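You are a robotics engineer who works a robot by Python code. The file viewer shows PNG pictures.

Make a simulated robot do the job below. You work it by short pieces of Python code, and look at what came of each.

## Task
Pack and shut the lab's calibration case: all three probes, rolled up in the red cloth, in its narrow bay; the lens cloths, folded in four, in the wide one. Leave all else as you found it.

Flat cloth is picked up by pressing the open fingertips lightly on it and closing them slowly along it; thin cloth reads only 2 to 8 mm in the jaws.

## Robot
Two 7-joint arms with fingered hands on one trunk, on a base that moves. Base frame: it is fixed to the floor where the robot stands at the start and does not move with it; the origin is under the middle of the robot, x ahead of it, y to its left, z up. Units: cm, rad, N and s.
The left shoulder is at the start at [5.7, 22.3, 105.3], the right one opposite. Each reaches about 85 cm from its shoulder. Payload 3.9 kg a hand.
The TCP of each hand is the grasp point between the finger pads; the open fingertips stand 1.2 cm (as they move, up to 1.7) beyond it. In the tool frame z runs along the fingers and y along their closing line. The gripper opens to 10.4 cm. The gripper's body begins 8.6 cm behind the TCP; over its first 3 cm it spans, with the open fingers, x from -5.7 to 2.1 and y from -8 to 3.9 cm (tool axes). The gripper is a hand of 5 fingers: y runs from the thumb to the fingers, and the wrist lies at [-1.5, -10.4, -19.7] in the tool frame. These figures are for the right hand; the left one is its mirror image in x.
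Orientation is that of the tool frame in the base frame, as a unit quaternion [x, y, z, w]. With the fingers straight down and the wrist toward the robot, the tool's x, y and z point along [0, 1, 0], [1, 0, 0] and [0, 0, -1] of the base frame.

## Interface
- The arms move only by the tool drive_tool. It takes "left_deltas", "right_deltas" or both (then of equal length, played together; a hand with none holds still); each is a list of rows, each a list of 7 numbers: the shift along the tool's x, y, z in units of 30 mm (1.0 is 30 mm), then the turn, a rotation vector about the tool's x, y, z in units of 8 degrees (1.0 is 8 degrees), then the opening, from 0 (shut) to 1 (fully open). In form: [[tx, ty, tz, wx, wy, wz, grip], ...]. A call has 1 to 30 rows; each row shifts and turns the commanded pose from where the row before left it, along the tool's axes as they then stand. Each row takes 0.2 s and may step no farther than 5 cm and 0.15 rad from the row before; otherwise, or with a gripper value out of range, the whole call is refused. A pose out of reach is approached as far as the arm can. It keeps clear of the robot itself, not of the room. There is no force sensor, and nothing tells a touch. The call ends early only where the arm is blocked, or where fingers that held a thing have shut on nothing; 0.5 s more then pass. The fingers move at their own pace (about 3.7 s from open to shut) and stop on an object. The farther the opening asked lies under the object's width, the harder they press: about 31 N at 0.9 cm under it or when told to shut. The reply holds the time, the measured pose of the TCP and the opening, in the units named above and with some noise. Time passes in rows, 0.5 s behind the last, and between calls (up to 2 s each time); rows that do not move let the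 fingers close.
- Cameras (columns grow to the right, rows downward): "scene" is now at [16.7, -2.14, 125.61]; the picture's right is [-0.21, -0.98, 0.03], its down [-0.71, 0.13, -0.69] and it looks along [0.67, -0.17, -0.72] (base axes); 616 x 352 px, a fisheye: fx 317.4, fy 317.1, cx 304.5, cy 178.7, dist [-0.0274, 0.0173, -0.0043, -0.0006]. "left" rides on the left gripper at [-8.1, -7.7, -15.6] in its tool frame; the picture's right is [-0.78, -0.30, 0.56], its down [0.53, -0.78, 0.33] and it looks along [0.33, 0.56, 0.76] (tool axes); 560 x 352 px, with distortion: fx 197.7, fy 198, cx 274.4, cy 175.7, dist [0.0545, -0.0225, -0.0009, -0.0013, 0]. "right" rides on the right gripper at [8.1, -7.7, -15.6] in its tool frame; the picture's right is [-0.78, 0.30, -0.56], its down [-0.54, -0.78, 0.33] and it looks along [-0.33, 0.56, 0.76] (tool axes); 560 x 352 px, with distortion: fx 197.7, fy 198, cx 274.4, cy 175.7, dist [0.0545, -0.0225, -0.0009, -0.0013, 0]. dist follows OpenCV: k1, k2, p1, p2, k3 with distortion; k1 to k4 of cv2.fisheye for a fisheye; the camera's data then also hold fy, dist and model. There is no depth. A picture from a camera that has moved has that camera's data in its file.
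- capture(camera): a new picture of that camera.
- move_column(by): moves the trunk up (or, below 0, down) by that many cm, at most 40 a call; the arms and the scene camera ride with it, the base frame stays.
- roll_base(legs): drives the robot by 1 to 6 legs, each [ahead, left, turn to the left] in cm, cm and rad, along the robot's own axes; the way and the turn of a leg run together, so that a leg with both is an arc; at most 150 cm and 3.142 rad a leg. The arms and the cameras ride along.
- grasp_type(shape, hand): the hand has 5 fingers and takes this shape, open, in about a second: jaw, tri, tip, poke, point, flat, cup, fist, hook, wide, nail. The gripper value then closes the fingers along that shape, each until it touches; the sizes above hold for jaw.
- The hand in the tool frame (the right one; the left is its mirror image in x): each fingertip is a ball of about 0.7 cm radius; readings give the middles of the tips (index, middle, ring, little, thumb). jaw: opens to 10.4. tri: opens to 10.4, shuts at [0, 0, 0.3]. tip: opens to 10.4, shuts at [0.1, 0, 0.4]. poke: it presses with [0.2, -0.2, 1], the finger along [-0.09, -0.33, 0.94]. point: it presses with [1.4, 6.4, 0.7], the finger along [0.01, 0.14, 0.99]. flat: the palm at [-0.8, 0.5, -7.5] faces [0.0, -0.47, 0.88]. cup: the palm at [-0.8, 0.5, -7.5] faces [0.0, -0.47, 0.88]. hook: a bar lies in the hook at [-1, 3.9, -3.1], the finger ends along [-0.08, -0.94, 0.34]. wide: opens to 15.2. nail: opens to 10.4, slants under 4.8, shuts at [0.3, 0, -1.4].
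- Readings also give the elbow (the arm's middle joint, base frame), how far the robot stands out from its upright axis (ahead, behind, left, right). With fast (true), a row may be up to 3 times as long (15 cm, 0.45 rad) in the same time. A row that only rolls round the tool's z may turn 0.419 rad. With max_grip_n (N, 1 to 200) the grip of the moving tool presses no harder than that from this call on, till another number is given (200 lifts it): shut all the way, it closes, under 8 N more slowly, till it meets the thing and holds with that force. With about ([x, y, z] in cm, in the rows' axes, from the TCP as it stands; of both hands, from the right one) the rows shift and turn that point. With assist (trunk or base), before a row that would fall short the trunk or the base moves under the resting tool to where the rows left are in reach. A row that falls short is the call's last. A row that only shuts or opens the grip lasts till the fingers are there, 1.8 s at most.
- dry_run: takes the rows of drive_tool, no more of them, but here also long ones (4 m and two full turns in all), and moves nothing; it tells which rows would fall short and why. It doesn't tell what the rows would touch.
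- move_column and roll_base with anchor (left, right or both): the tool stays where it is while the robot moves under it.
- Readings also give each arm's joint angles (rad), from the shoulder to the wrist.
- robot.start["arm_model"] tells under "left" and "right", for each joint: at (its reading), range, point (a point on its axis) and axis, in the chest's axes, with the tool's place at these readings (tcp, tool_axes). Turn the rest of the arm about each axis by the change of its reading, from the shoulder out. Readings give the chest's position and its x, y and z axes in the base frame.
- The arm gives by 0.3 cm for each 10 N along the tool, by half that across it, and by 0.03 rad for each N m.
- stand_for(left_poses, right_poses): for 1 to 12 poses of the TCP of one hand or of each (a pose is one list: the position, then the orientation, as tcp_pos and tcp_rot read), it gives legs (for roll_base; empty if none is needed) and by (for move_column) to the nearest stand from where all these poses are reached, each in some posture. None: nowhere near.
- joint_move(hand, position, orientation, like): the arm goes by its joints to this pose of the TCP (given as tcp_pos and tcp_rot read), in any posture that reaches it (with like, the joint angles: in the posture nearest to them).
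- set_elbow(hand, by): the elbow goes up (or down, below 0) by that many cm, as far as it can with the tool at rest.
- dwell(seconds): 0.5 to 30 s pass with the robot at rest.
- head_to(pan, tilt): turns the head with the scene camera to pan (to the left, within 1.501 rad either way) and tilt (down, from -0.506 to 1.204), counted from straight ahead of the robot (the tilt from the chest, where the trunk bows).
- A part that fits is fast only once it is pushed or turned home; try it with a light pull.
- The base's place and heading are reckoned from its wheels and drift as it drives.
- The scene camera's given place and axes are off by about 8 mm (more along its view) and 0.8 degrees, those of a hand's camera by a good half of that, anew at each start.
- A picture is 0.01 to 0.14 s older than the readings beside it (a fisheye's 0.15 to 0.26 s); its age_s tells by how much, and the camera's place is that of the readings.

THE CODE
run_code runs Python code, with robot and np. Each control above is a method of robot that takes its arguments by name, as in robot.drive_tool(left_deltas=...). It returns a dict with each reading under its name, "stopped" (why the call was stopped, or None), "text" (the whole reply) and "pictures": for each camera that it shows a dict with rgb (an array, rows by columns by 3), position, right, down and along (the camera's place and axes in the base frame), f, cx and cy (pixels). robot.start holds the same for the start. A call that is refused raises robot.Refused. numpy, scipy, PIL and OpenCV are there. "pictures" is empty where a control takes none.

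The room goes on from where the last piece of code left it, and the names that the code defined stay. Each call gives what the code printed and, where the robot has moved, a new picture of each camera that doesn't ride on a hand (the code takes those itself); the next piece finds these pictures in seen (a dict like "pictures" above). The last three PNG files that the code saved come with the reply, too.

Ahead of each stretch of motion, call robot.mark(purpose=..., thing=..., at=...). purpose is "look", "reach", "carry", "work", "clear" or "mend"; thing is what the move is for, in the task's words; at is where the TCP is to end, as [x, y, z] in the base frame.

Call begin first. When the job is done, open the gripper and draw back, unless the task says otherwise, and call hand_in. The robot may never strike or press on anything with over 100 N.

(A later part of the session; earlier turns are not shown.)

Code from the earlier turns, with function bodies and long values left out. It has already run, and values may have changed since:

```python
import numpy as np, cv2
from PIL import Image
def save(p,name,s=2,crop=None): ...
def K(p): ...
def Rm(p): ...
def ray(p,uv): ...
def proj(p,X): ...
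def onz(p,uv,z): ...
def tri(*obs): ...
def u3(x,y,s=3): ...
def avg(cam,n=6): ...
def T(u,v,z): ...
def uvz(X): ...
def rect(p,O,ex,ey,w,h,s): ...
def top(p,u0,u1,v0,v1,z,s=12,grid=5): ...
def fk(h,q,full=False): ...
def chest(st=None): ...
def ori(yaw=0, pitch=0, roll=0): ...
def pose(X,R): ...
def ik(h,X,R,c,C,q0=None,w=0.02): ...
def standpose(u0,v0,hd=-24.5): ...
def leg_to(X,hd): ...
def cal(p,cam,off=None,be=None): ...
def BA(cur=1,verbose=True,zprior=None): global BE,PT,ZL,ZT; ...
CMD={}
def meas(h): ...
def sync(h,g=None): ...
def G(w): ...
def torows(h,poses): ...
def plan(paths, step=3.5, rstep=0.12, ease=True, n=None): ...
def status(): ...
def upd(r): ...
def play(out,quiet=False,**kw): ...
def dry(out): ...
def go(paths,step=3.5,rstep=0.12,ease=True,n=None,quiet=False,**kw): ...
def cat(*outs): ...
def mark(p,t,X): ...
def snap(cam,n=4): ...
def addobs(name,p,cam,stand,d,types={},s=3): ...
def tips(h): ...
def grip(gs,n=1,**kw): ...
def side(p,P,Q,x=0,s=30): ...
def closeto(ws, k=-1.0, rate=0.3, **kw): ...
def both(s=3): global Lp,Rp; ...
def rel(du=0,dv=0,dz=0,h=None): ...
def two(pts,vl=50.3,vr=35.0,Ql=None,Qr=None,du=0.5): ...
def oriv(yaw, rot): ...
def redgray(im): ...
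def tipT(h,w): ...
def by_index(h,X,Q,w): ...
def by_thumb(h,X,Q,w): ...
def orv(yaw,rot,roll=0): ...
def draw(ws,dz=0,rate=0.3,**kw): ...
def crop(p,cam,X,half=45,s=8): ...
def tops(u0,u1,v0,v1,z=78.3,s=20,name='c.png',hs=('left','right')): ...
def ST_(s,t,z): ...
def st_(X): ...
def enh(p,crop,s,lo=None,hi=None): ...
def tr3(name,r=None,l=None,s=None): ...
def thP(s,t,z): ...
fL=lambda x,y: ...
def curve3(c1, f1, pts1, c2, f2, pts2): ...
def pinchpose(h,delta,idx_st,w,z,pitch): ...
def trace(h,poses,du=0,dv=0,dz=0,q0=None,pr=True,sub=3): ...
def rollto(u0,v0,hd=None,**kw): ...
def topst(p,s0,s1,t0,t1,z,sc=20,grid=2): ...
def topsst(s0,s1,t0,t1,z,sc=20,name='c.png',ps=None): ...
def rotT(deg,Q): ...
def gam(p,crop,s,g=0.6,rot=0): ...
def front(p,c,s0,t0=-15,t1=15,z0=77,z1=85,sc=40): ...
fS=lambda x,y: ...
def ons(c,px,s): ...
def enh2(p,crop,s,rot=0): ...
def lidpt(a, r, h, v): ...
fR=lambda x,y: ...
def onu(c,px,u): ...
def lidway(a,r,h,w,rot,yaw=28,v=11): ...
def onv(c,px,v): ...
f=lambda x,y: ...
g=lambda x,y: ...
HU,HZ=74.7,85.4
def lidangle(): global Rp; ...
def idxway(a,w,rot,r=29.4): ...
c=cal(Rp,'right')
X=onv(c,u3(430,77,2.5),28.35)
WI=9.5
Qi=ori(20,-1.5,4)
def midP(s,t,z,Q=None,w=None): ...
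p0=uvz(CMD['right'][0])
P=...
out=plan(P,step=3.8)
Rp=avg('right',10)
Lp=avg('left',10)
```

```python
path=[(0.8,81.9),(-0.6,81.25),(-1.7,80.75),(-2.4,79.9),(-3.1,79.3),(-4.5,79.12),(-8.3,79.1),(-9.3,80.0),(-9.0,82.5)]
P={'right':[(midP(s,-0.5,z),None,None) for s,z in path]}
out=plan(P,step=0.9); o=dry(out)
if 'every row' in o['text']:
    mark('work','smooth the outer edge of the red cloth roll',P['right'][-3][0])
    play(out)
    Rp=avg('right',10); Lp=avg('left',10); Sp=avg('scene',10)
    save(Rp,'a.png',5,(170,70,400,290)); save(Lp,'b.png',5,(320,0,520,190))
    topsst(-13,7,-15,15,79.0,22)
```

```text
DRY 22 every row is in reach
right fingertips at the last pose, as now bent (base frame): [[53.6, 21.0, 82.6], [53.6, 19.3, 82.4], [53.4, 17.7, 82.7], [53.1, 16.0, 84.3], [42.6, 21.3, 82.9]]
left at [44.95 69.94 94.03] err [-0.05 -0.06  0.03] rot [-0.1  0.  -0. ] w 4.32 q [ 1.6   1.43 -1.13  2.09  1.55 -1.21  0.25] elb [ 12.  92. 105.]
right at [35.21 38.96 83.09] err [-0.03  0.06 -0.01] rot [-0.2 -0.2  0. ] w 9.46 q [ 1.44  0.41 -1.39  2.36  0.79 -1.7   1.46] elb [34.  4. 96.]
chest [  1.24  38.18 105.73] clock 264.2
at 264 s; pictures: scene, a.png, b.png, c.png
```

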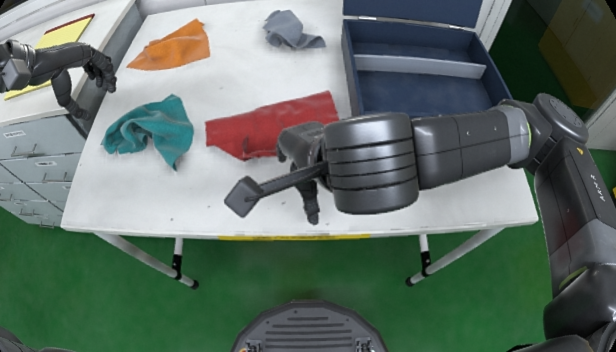

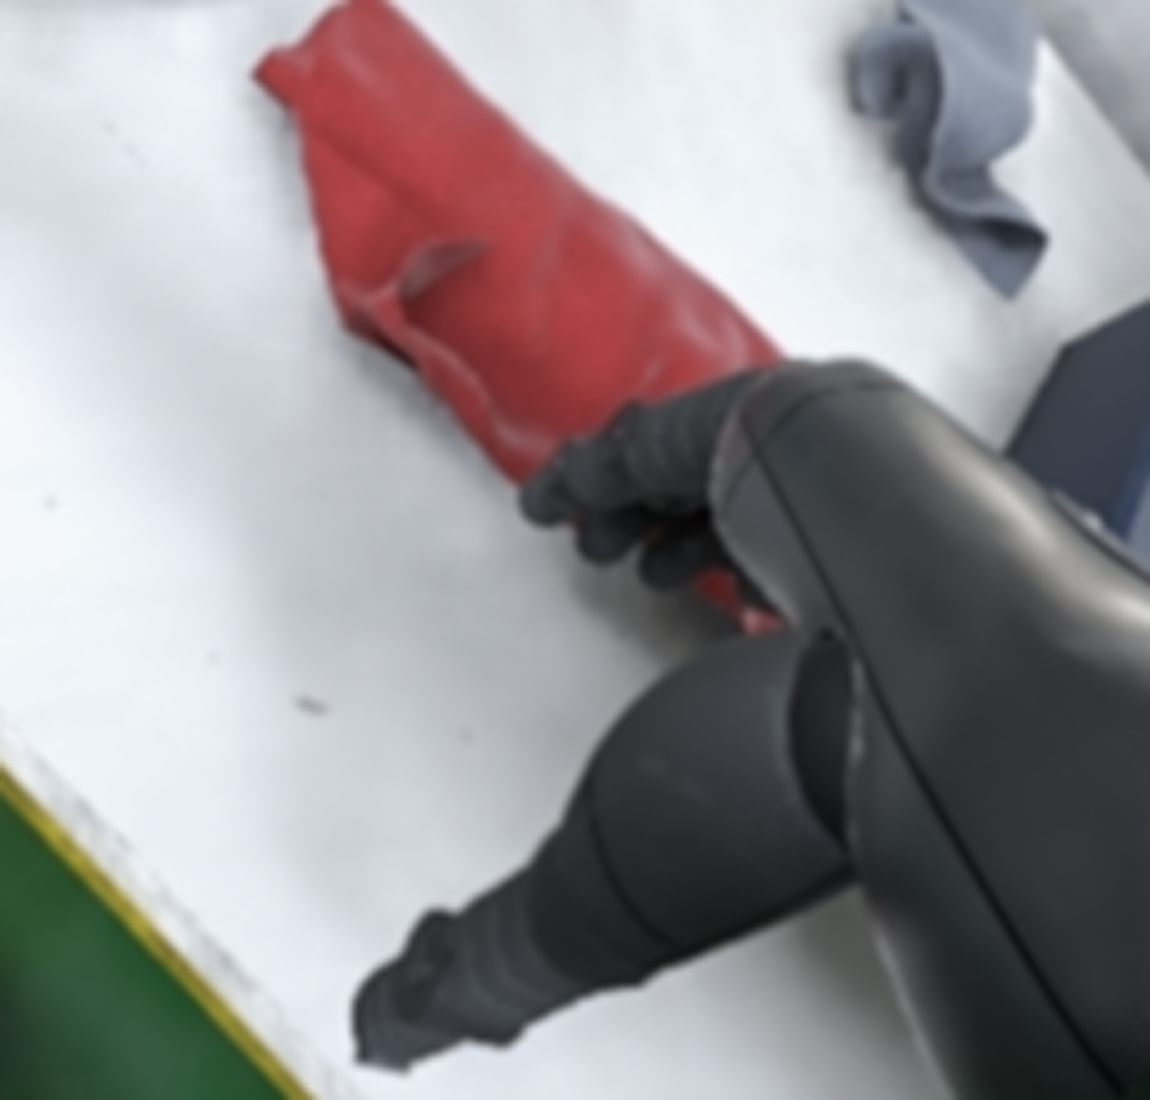

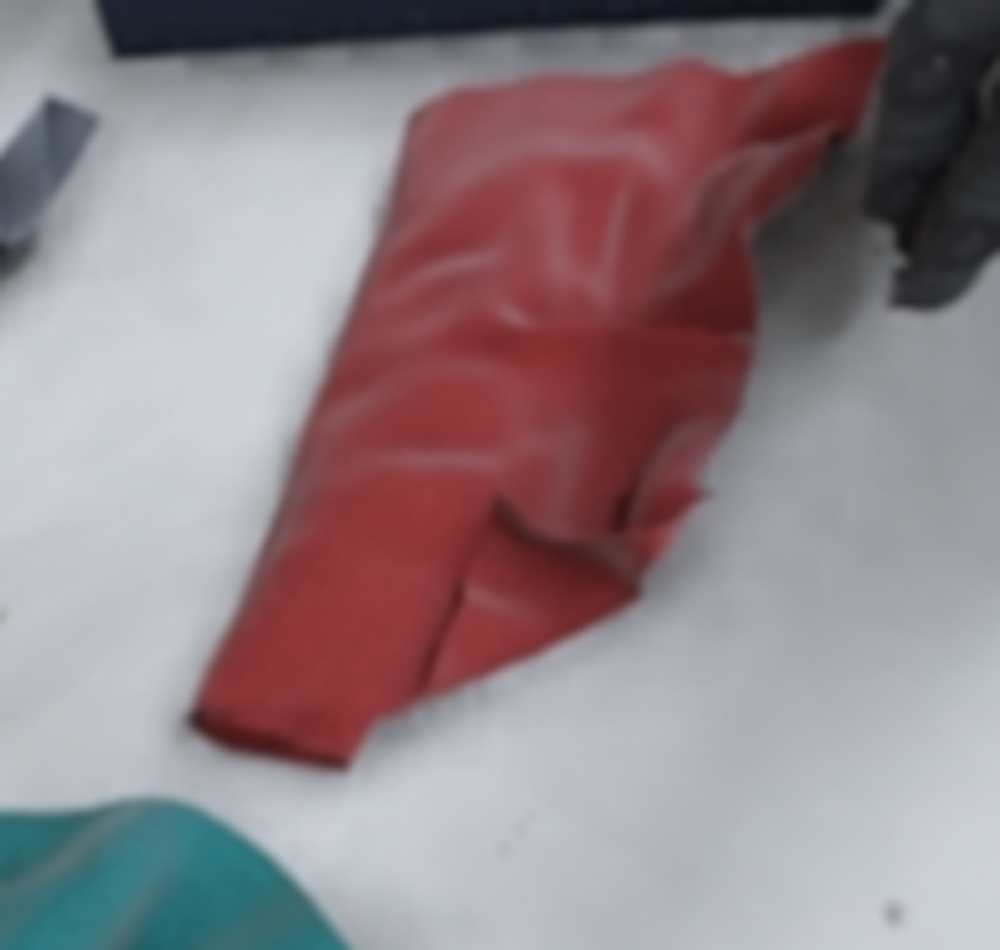

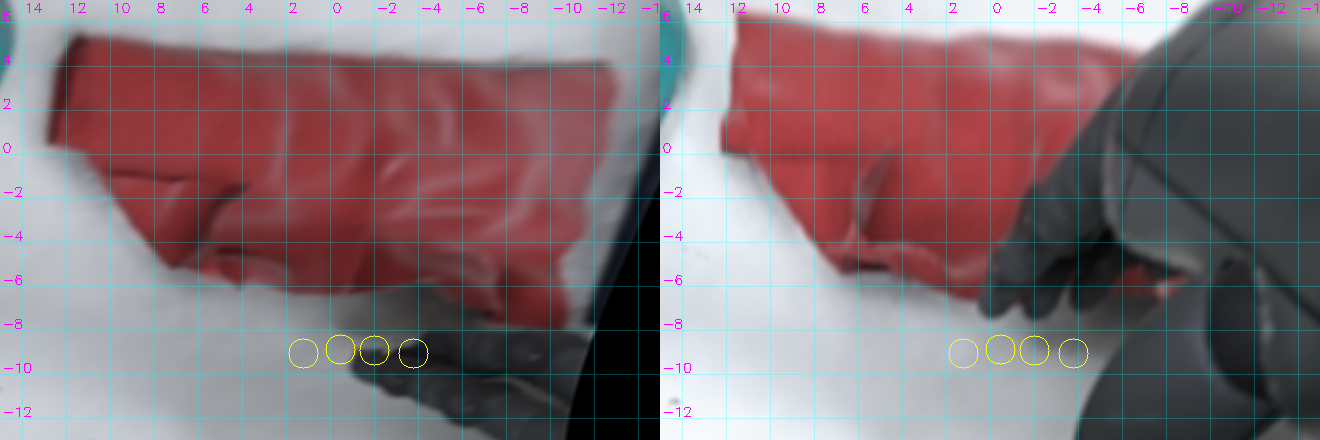

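```python
Qi=ori(20,0,3.5); WI=7.0
P={'right':[(midP(-4.5,0.2,83.2),Qi,G(8.2)),(midP(-0.6,0.2,82.4),None,G(WI)),(midP(-0.1,0.2,81.2),None,None),(midP(-0.1,0.2,80.7),None,None)]}
mark('reach','top of the red cloth roll',P['right'][-1][0])
go(P,step=1.0)
print(st_(tips('right')).round(2))
Rp=avg('right',8); Lp=avg('left',8); save(Rp,'a.png',5,(170,100,400,320)); save(Lp,'b.png',5,(320,0,520,190))
```

```text
left at [44.95 69.93 94.03] err [-0.05 -0.07  0.03] rot [-0.1  0.  -0. ] w 4.32 q [ 1.6   1.43 -1.13  2.09  1.55 -1.2   0.25] elb [ 12.  92. 105.]
right at [44.47 43.04 81.13] err [-0.06  0.01 -0.02] rot [ 0.  -0.1  0.1] w 7.25 q [ 1.43  0.33 -1.41  2.    0.73 -1.49  1.26] elb [35.  7. 96.]
chest [  1.24  38.19 105.78] clock 267.3
[[-0.18  1.93 80.79]
 [-0.13  0.27 80.72]
 [-0.05 -1.45 80.91]
 [ 0.09 -2.93 82.14]
 [-8.68  1.33 80.81]]
at 267 s; pictures: scene, a.png, b.png
```

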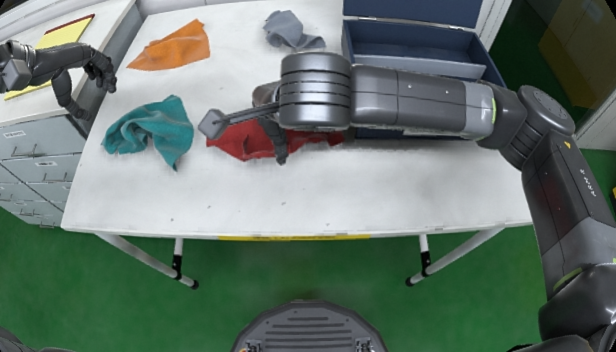

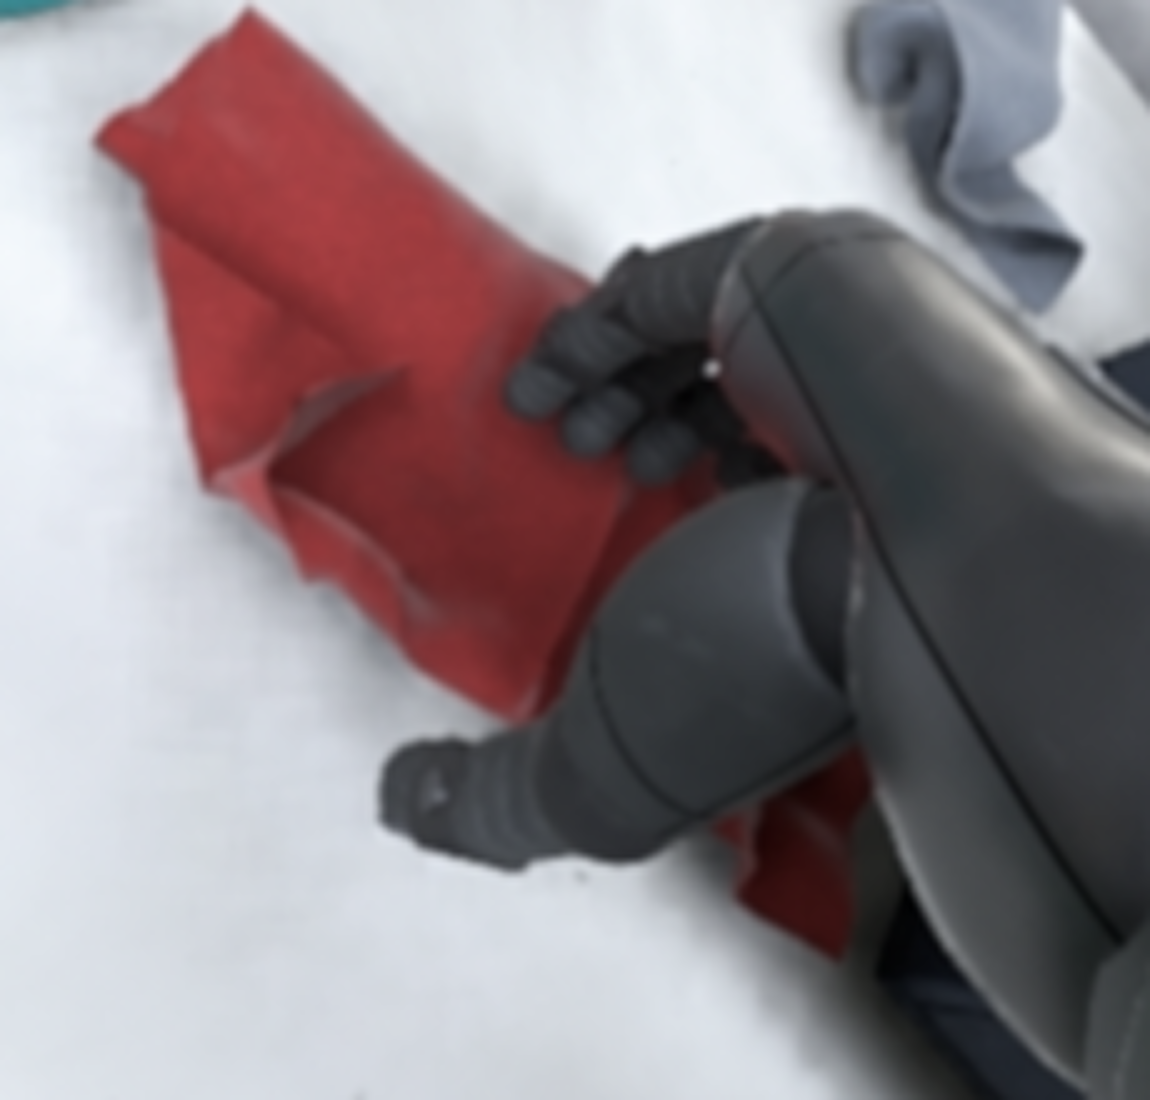

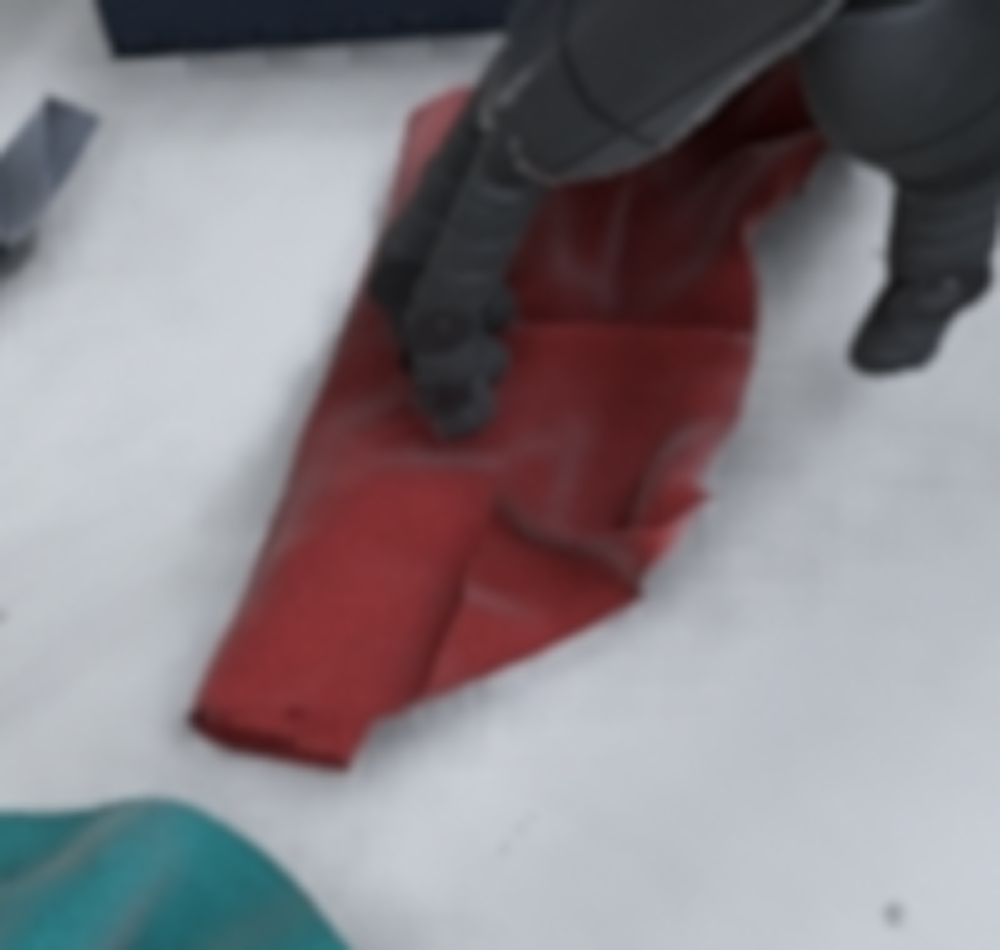

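```python
go({'right':[(midP(-0.1,0.2,80.45),None,None)]},n=1)
print(st_(tips('right')).round(2))
def zerr(h,n=8):
    e=[]
    for i in range(n):
        r=robot.capture(camera=h)
        if h+'_tcp_pos' in r: e.append(np.array(r[h+'_tcp_pos'])-CMD[h][0])
    return uvz(np.mean(e,0)).round(3) if e else None
print(zerr('right'))
```

```text
left at [44.92 69.94 94.04] err [-0.08 -0.06  0.04] rot [-0.1  0.  -0. ] w 4.32 q [ 1.6   1.43 -1.13  2.09  1.55 -1.2   0.25] elb [ 12.  92. 105.]
right at [44.54 43.04 81.02] err [0.02 0.01 0.12] rot [ 0.1 -0.3  0.1] w 7.25 q [ 1.43  0.33 -1.41  2.    0.73 -1.48  1.26] elb [35.  7. 96.]
chest [  1.2   38.2  105.79] clock 268.0
[[-0.11  1.91 80.69]
 [-0.05  0.25 80.63]
 [ 0.02 -1.48 80.81]
 [ 0.16 -2.95 82.04]
 [-8.61  1.31 80.69]]
None
at 268 s; pictures: scene
```

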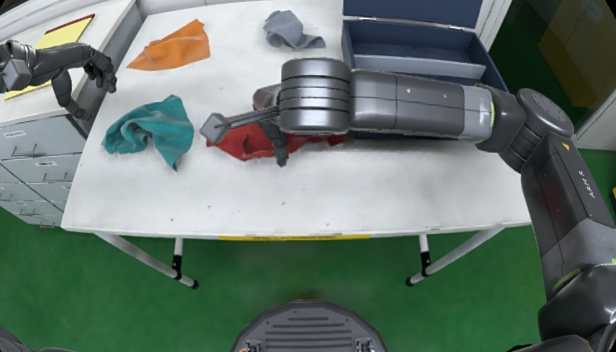

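```python
mark('work','roll up the red cloth',midP(8.9,0.2,80.5))
go({'right':[(midP(4.4,0.2,80.5),None,None)]},n=8,ease=False)
print(st_(tips('right')).round(2))
Rp=avg('right',8); Lp=avg('left',8); save(Rp,'a.png',5,(150,100,380,320)); save(Lp,'b.png',5,(300,0,500,190))
topsst(-9,11,-15,15,79.0,22)
```

```text
left at [44.94 69.93 94.04] err [-0.06 -0.07  0.04] rot [-0.1  0.  -0. ] w 4.32 q [ 1.6   1.43 -1.13  2.09  1.55 -1.21  0.25] elb [ 12.  92. 105.]
right at [48.72 44.53 81.06] err [-0.03 -0.03  0.11] rot [ 0.1 -0.3  0.1] w 7.32 q [ 1.46  0.27 -1.41  1.83  0.76 -1.4   1.18] elb [36.  8. 97.]
chest [  1.23  38.2  105.75] clock 270.0
[[ 4.33  1.89 80.73]
 [ 4.49  0.24 80.66]
 [ 4.45 -1.5  80.85]
 [ 4.59 -2.98 82.08]
 [-4.17  1.29 80.73]]
at 270 s; pictures: scene, a.png, b.png, c.png
```

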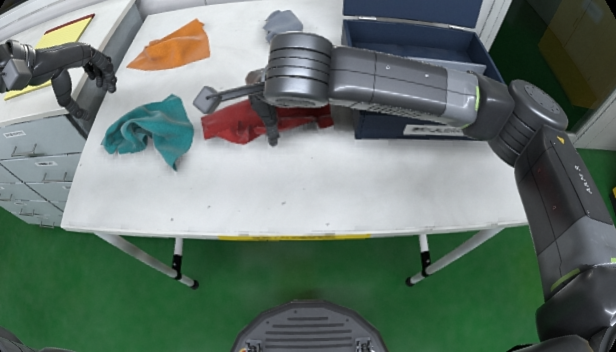

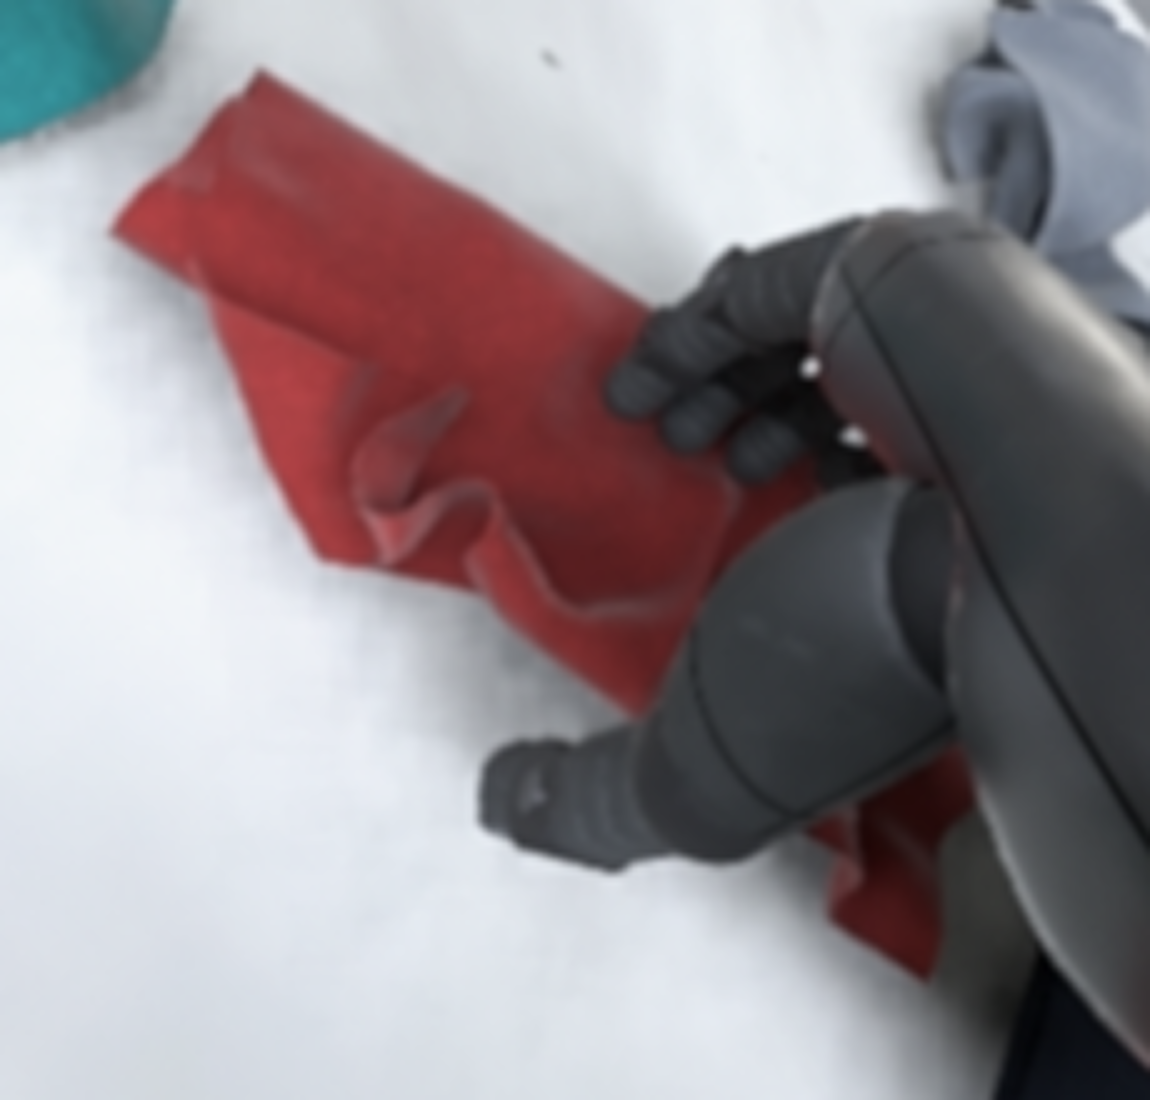

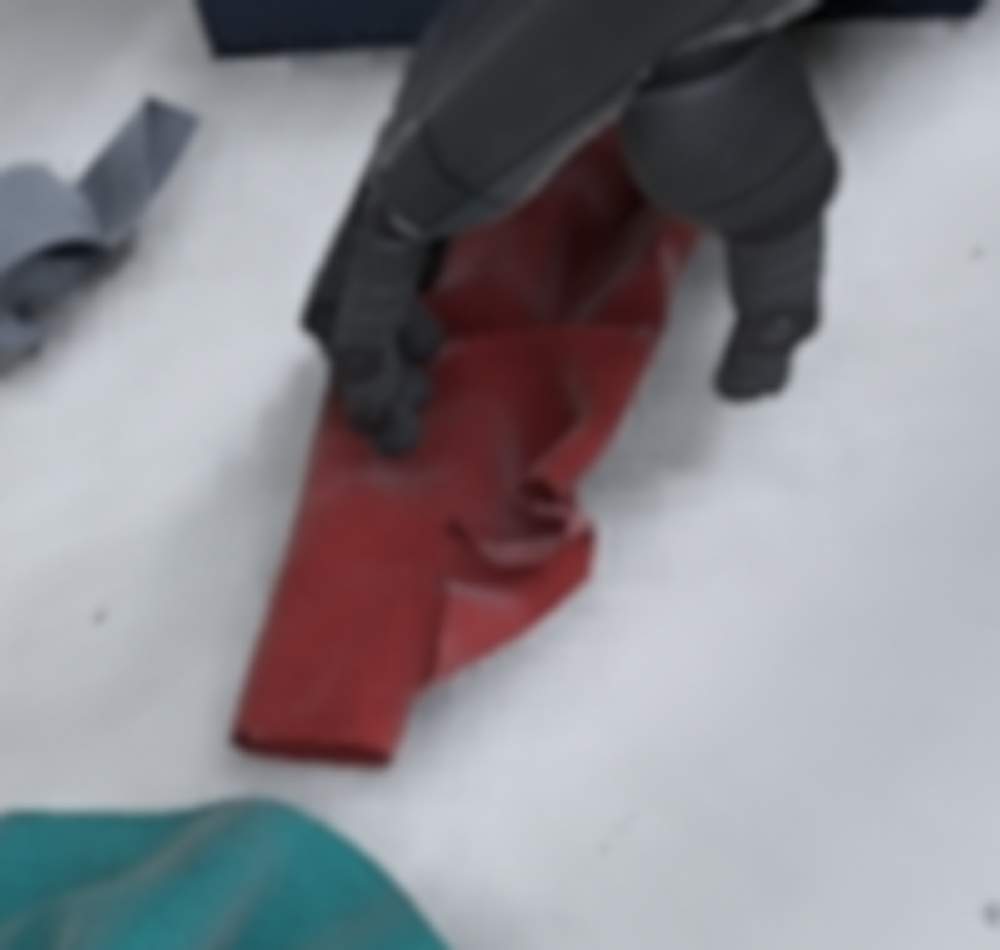

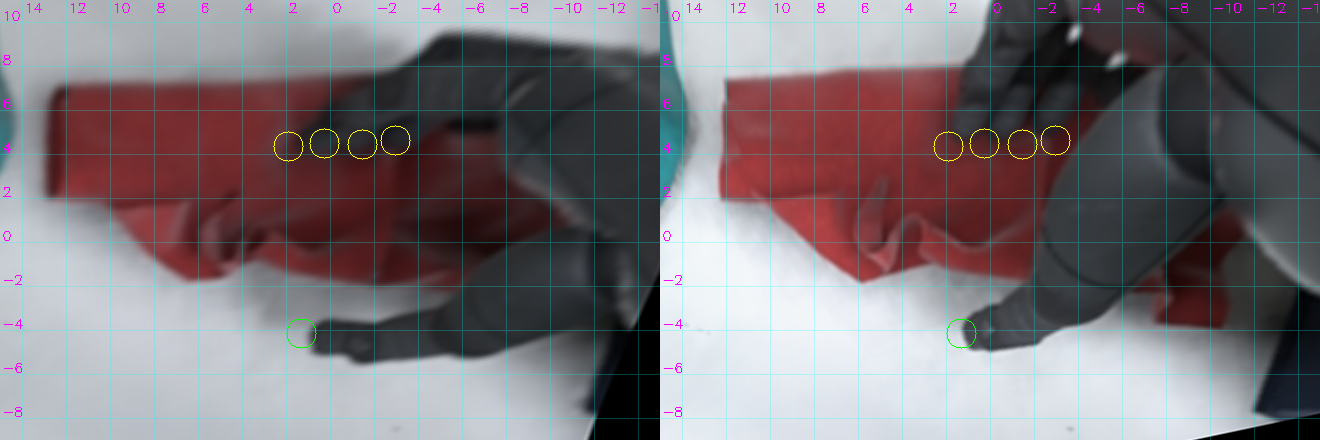

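```python
go({'right':[(midP(5.0,0.3,80.44),None,None),(midP(8.9,0.8,80.44),None,None)]},n=8,ease=False)
print(st_(tips('right')).round(2))
Rp=avg('right',8); Lp=avg('left',8); save(Rp,'a.png',5,(130,100,360,320)); save(Lp,'b.png',5,(270,0,470,190))
topsst(-5,15,-15,15,79.0,22)
```

```text
left at [44.95 69.94 94.03] err [-0.05 -0.06  0.03] rot [-0.1  0.  -0. ] w 4.32 q [ 1.6   1.43 -1.13  2.09  1.55 -1.21  0.25] elb [ 12.  92. 105.]
right at [52.71 46.64 81.05] err [-0.07 -0.03  0.16] rot [ 0.1 -0.3  0.1] w 7.31 q [ 1.47  0.19 -1.39  1.63  0.78 -1.33  1.09] elb [36. 11. 97.]
chest [  1.23  38.22 105.75] clock 271.9
[[ 8.79  2.5  80.72]
 [ 8.99  0.79 80.59]
 [ 8.92 -0.89 80.84]
 [ 9.06 -2.36 82.07]
 [ 0.29  1.9  80.72]]
at 272 s; pictures: scene, a.png, b.png, c.png
```

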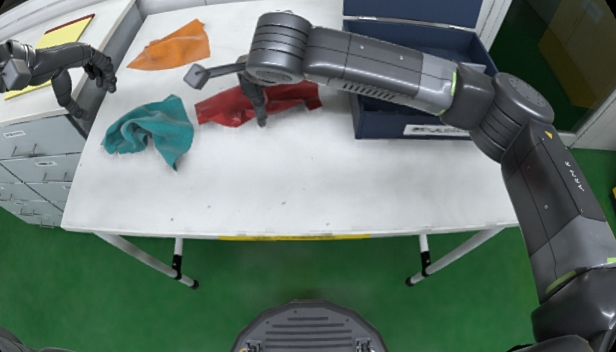

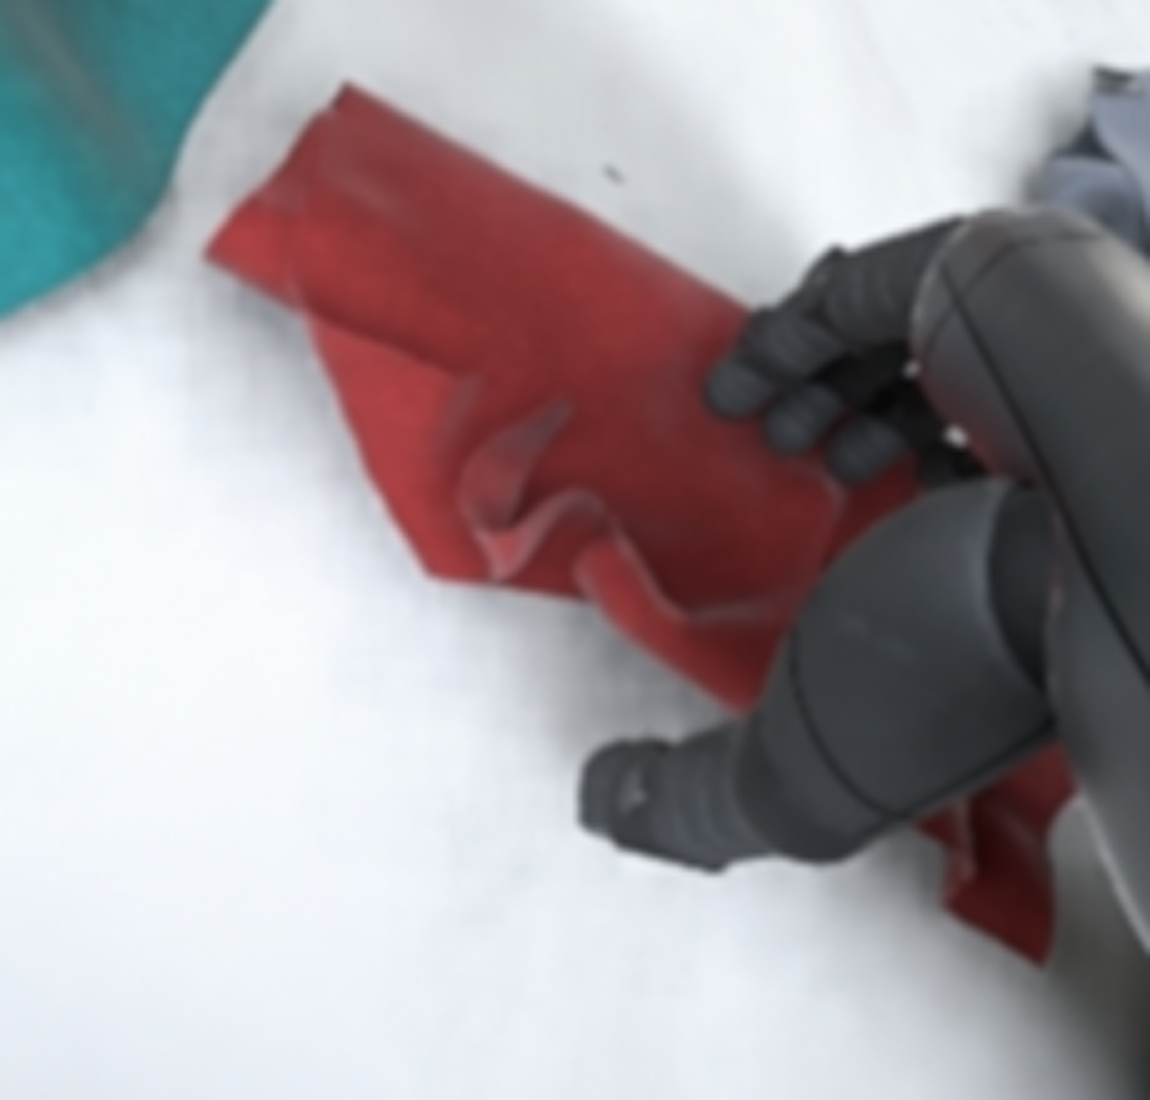

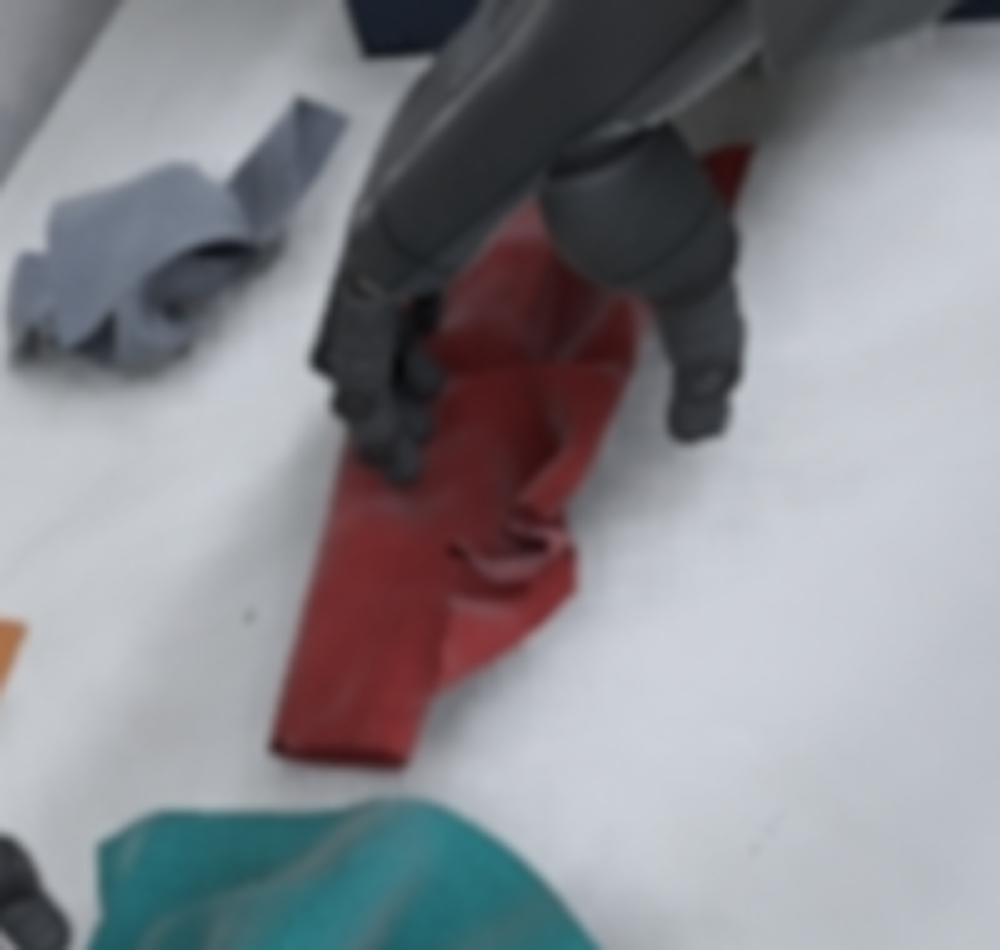

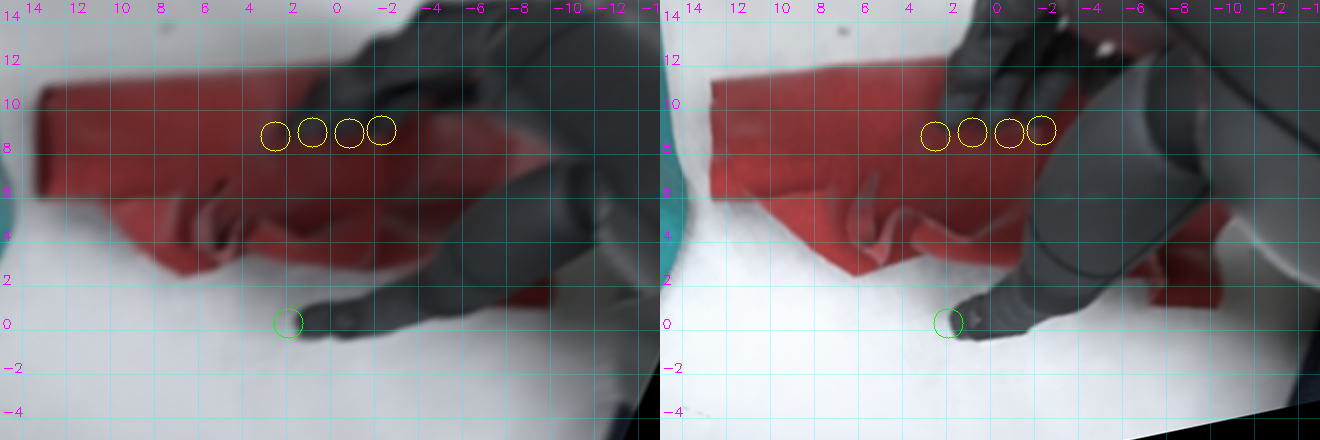

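```python
Qi=ori(24,0,3.5)
P={'right':[(midP(8.8,0.9,81.2),None,None),(midP(7.6,1.5,81.3),Qi,None),(midP(7.35,1.6,80.8),None,None),(midP(7.4,1.6,80.5),None,None)]}
go(P,n=6,quiet=True); print(uvz(meas('right')[0]-CMD['right'][0]))
go({'right':[(midP(10.4,1.8,80.5),None,None)]},n=6,ease=False)
print(st_(tips('right')).round(2))
Rp=avg('right',8); Lp=avg('left',8); save(Rp,'a.png',5,(130,100,360,320)); save(Lp,'b.png',5,(270,0,470,190))
topsst(-3,17,-15,15,79.0,22)
```

```text
[-0.04 -0.02  0.11]
left at [44.92 69.94 94.01] err [-0.08 -0.06  0.01] rot [-0.1  0.  -0. ] w 4.32 q [ 1.6   1.43 -1.13  2.09  1.55 -1.21  0.25] elb [ 12.  92. 105.]
right at [53.83 47.82 81.07] err [-0.06 -0.    0.12] rot [-0.1 -0.3  0. ] w 7.28 q [ 1.49  0.16 -1.4   1.55  0.82 -1.27  0.99] elb [37. 12. 97.]
chest [  1.25  38.22 105.74] clock 275.3
[[10.2   3.51 80.73]
 [10.34  1.74 80.61]
 [10.55  0.14 80.87]
 [10.79 -1.32 82.1 ]
 [ 1.76  2.33 80.74]]
at 275 s; pictures: scene, a.png, b.png, c.png
```

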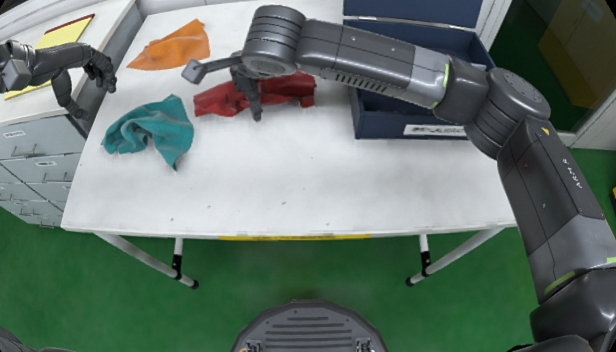

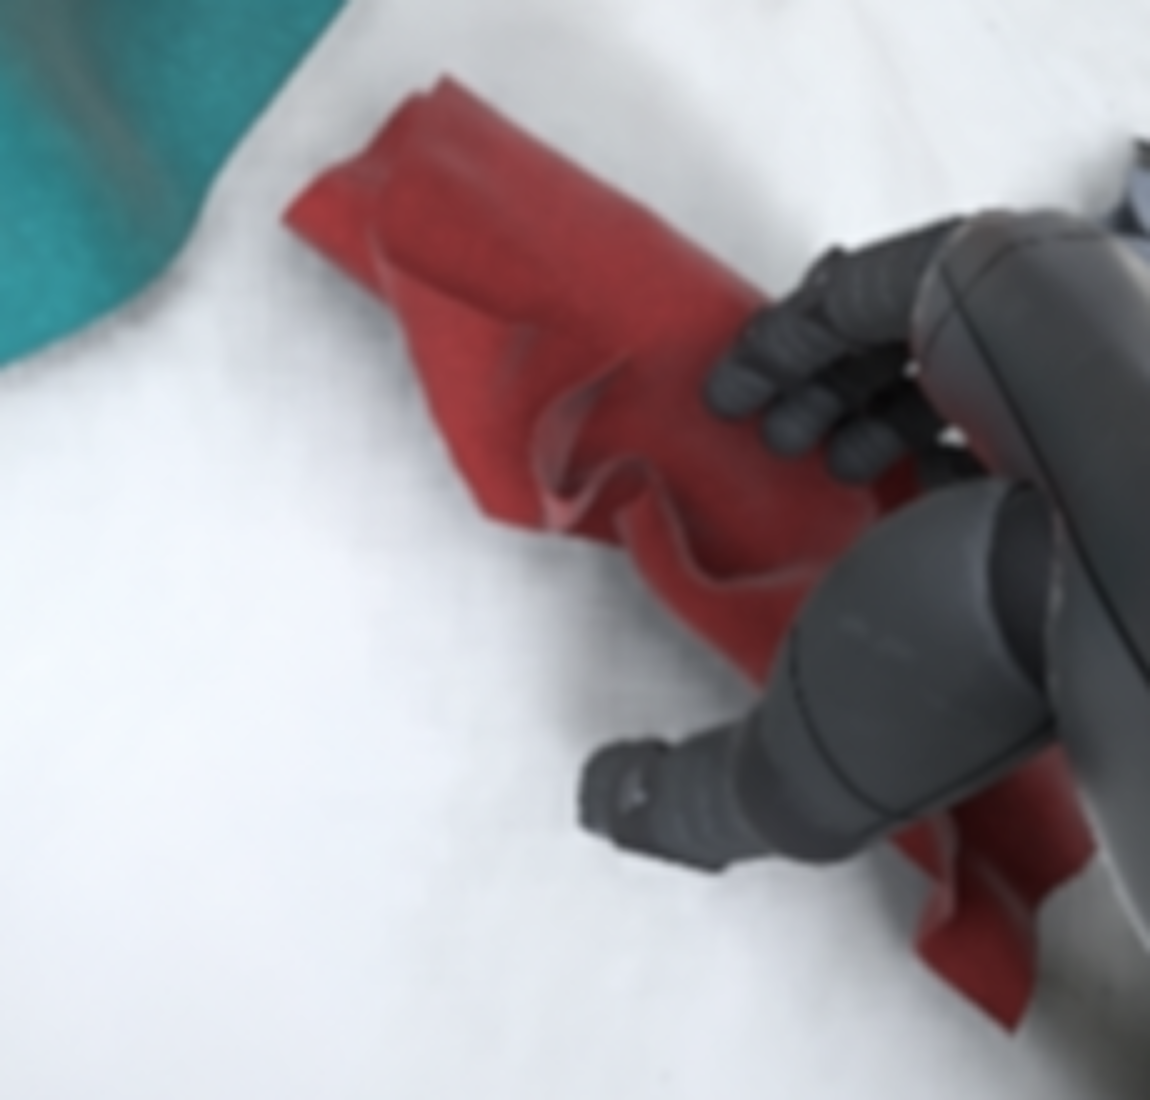

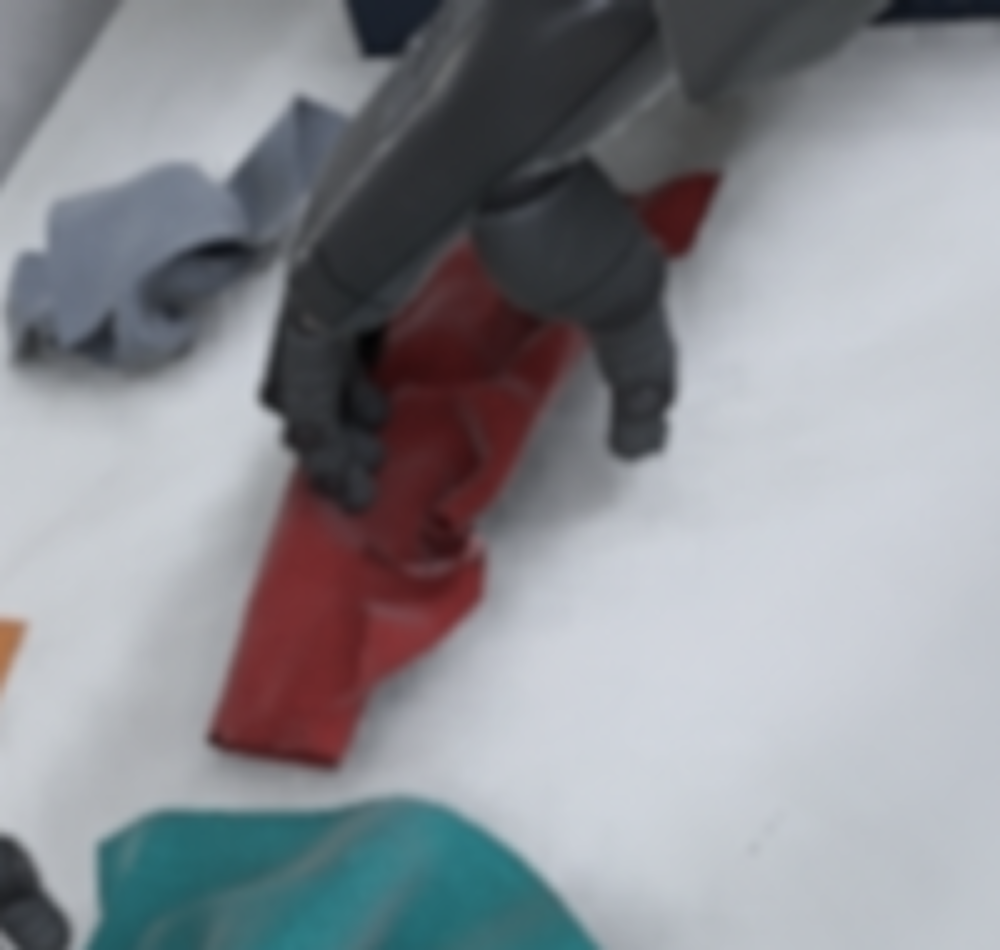

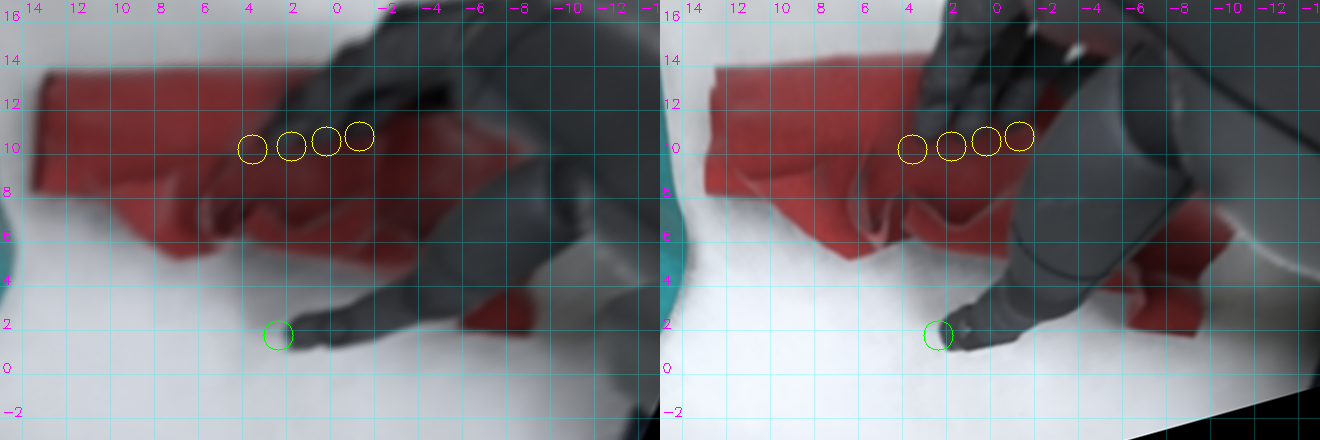

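```python
Qi=ori(22,0,3.5)
def stroke(s_now,t_now,t_new,back=1.45,L=2.6,z=80.5):
    s0=s_now-back
    P={'right':[(midP(s_now-0.05,t_now,81.15),None,None),(midP(s0+0.25,t_new,81.25),Qi,None),(midP(s0,t_new,80.8),None,None),(midP(s0+0.05,t_new,z),None,None)]}
    go(P,n=5,quiet=True); e=uvz(meas('right')[0]-CMD['right'][0])
    go({'right':[(midP(s0+L,t_new,z),None,None)]},n=5,ease=False,quiet=True); print(e,uvz(meas('right')[0]-CMD['right'][0]))
    return s0+L
s_=stroke(10.4,1.8,0.7)
Lp1=avg('left',6); Rp1=avg('right',6)
s_=stroke(s_,0.7,0.9)
print(st_(tips('right')).round(2))
Rp=avg('right',8); Lp=avg('left',8); save(Rp,'a.png',5,(130,100,360,320)); save(Lp,'b.png',5,(250,0,450,190))
topsst(0,20,-15,15,79.0,22)
```

```text
[-0.09  0.02  0.13] [-0.08 -0.01  0.11]
[0.   0.03 0.12] [-0.    0.01  0.15]
[[12.61  2.62 80.75]
 [12.7   0.85 80.63]
 [12.86 -0.75 80.89]
 [13.06 -2.22 82.13]
 [ 4.14  1.71 80.78]]
at 281 s; pictures: scene, a.png, b.png, c.png
```

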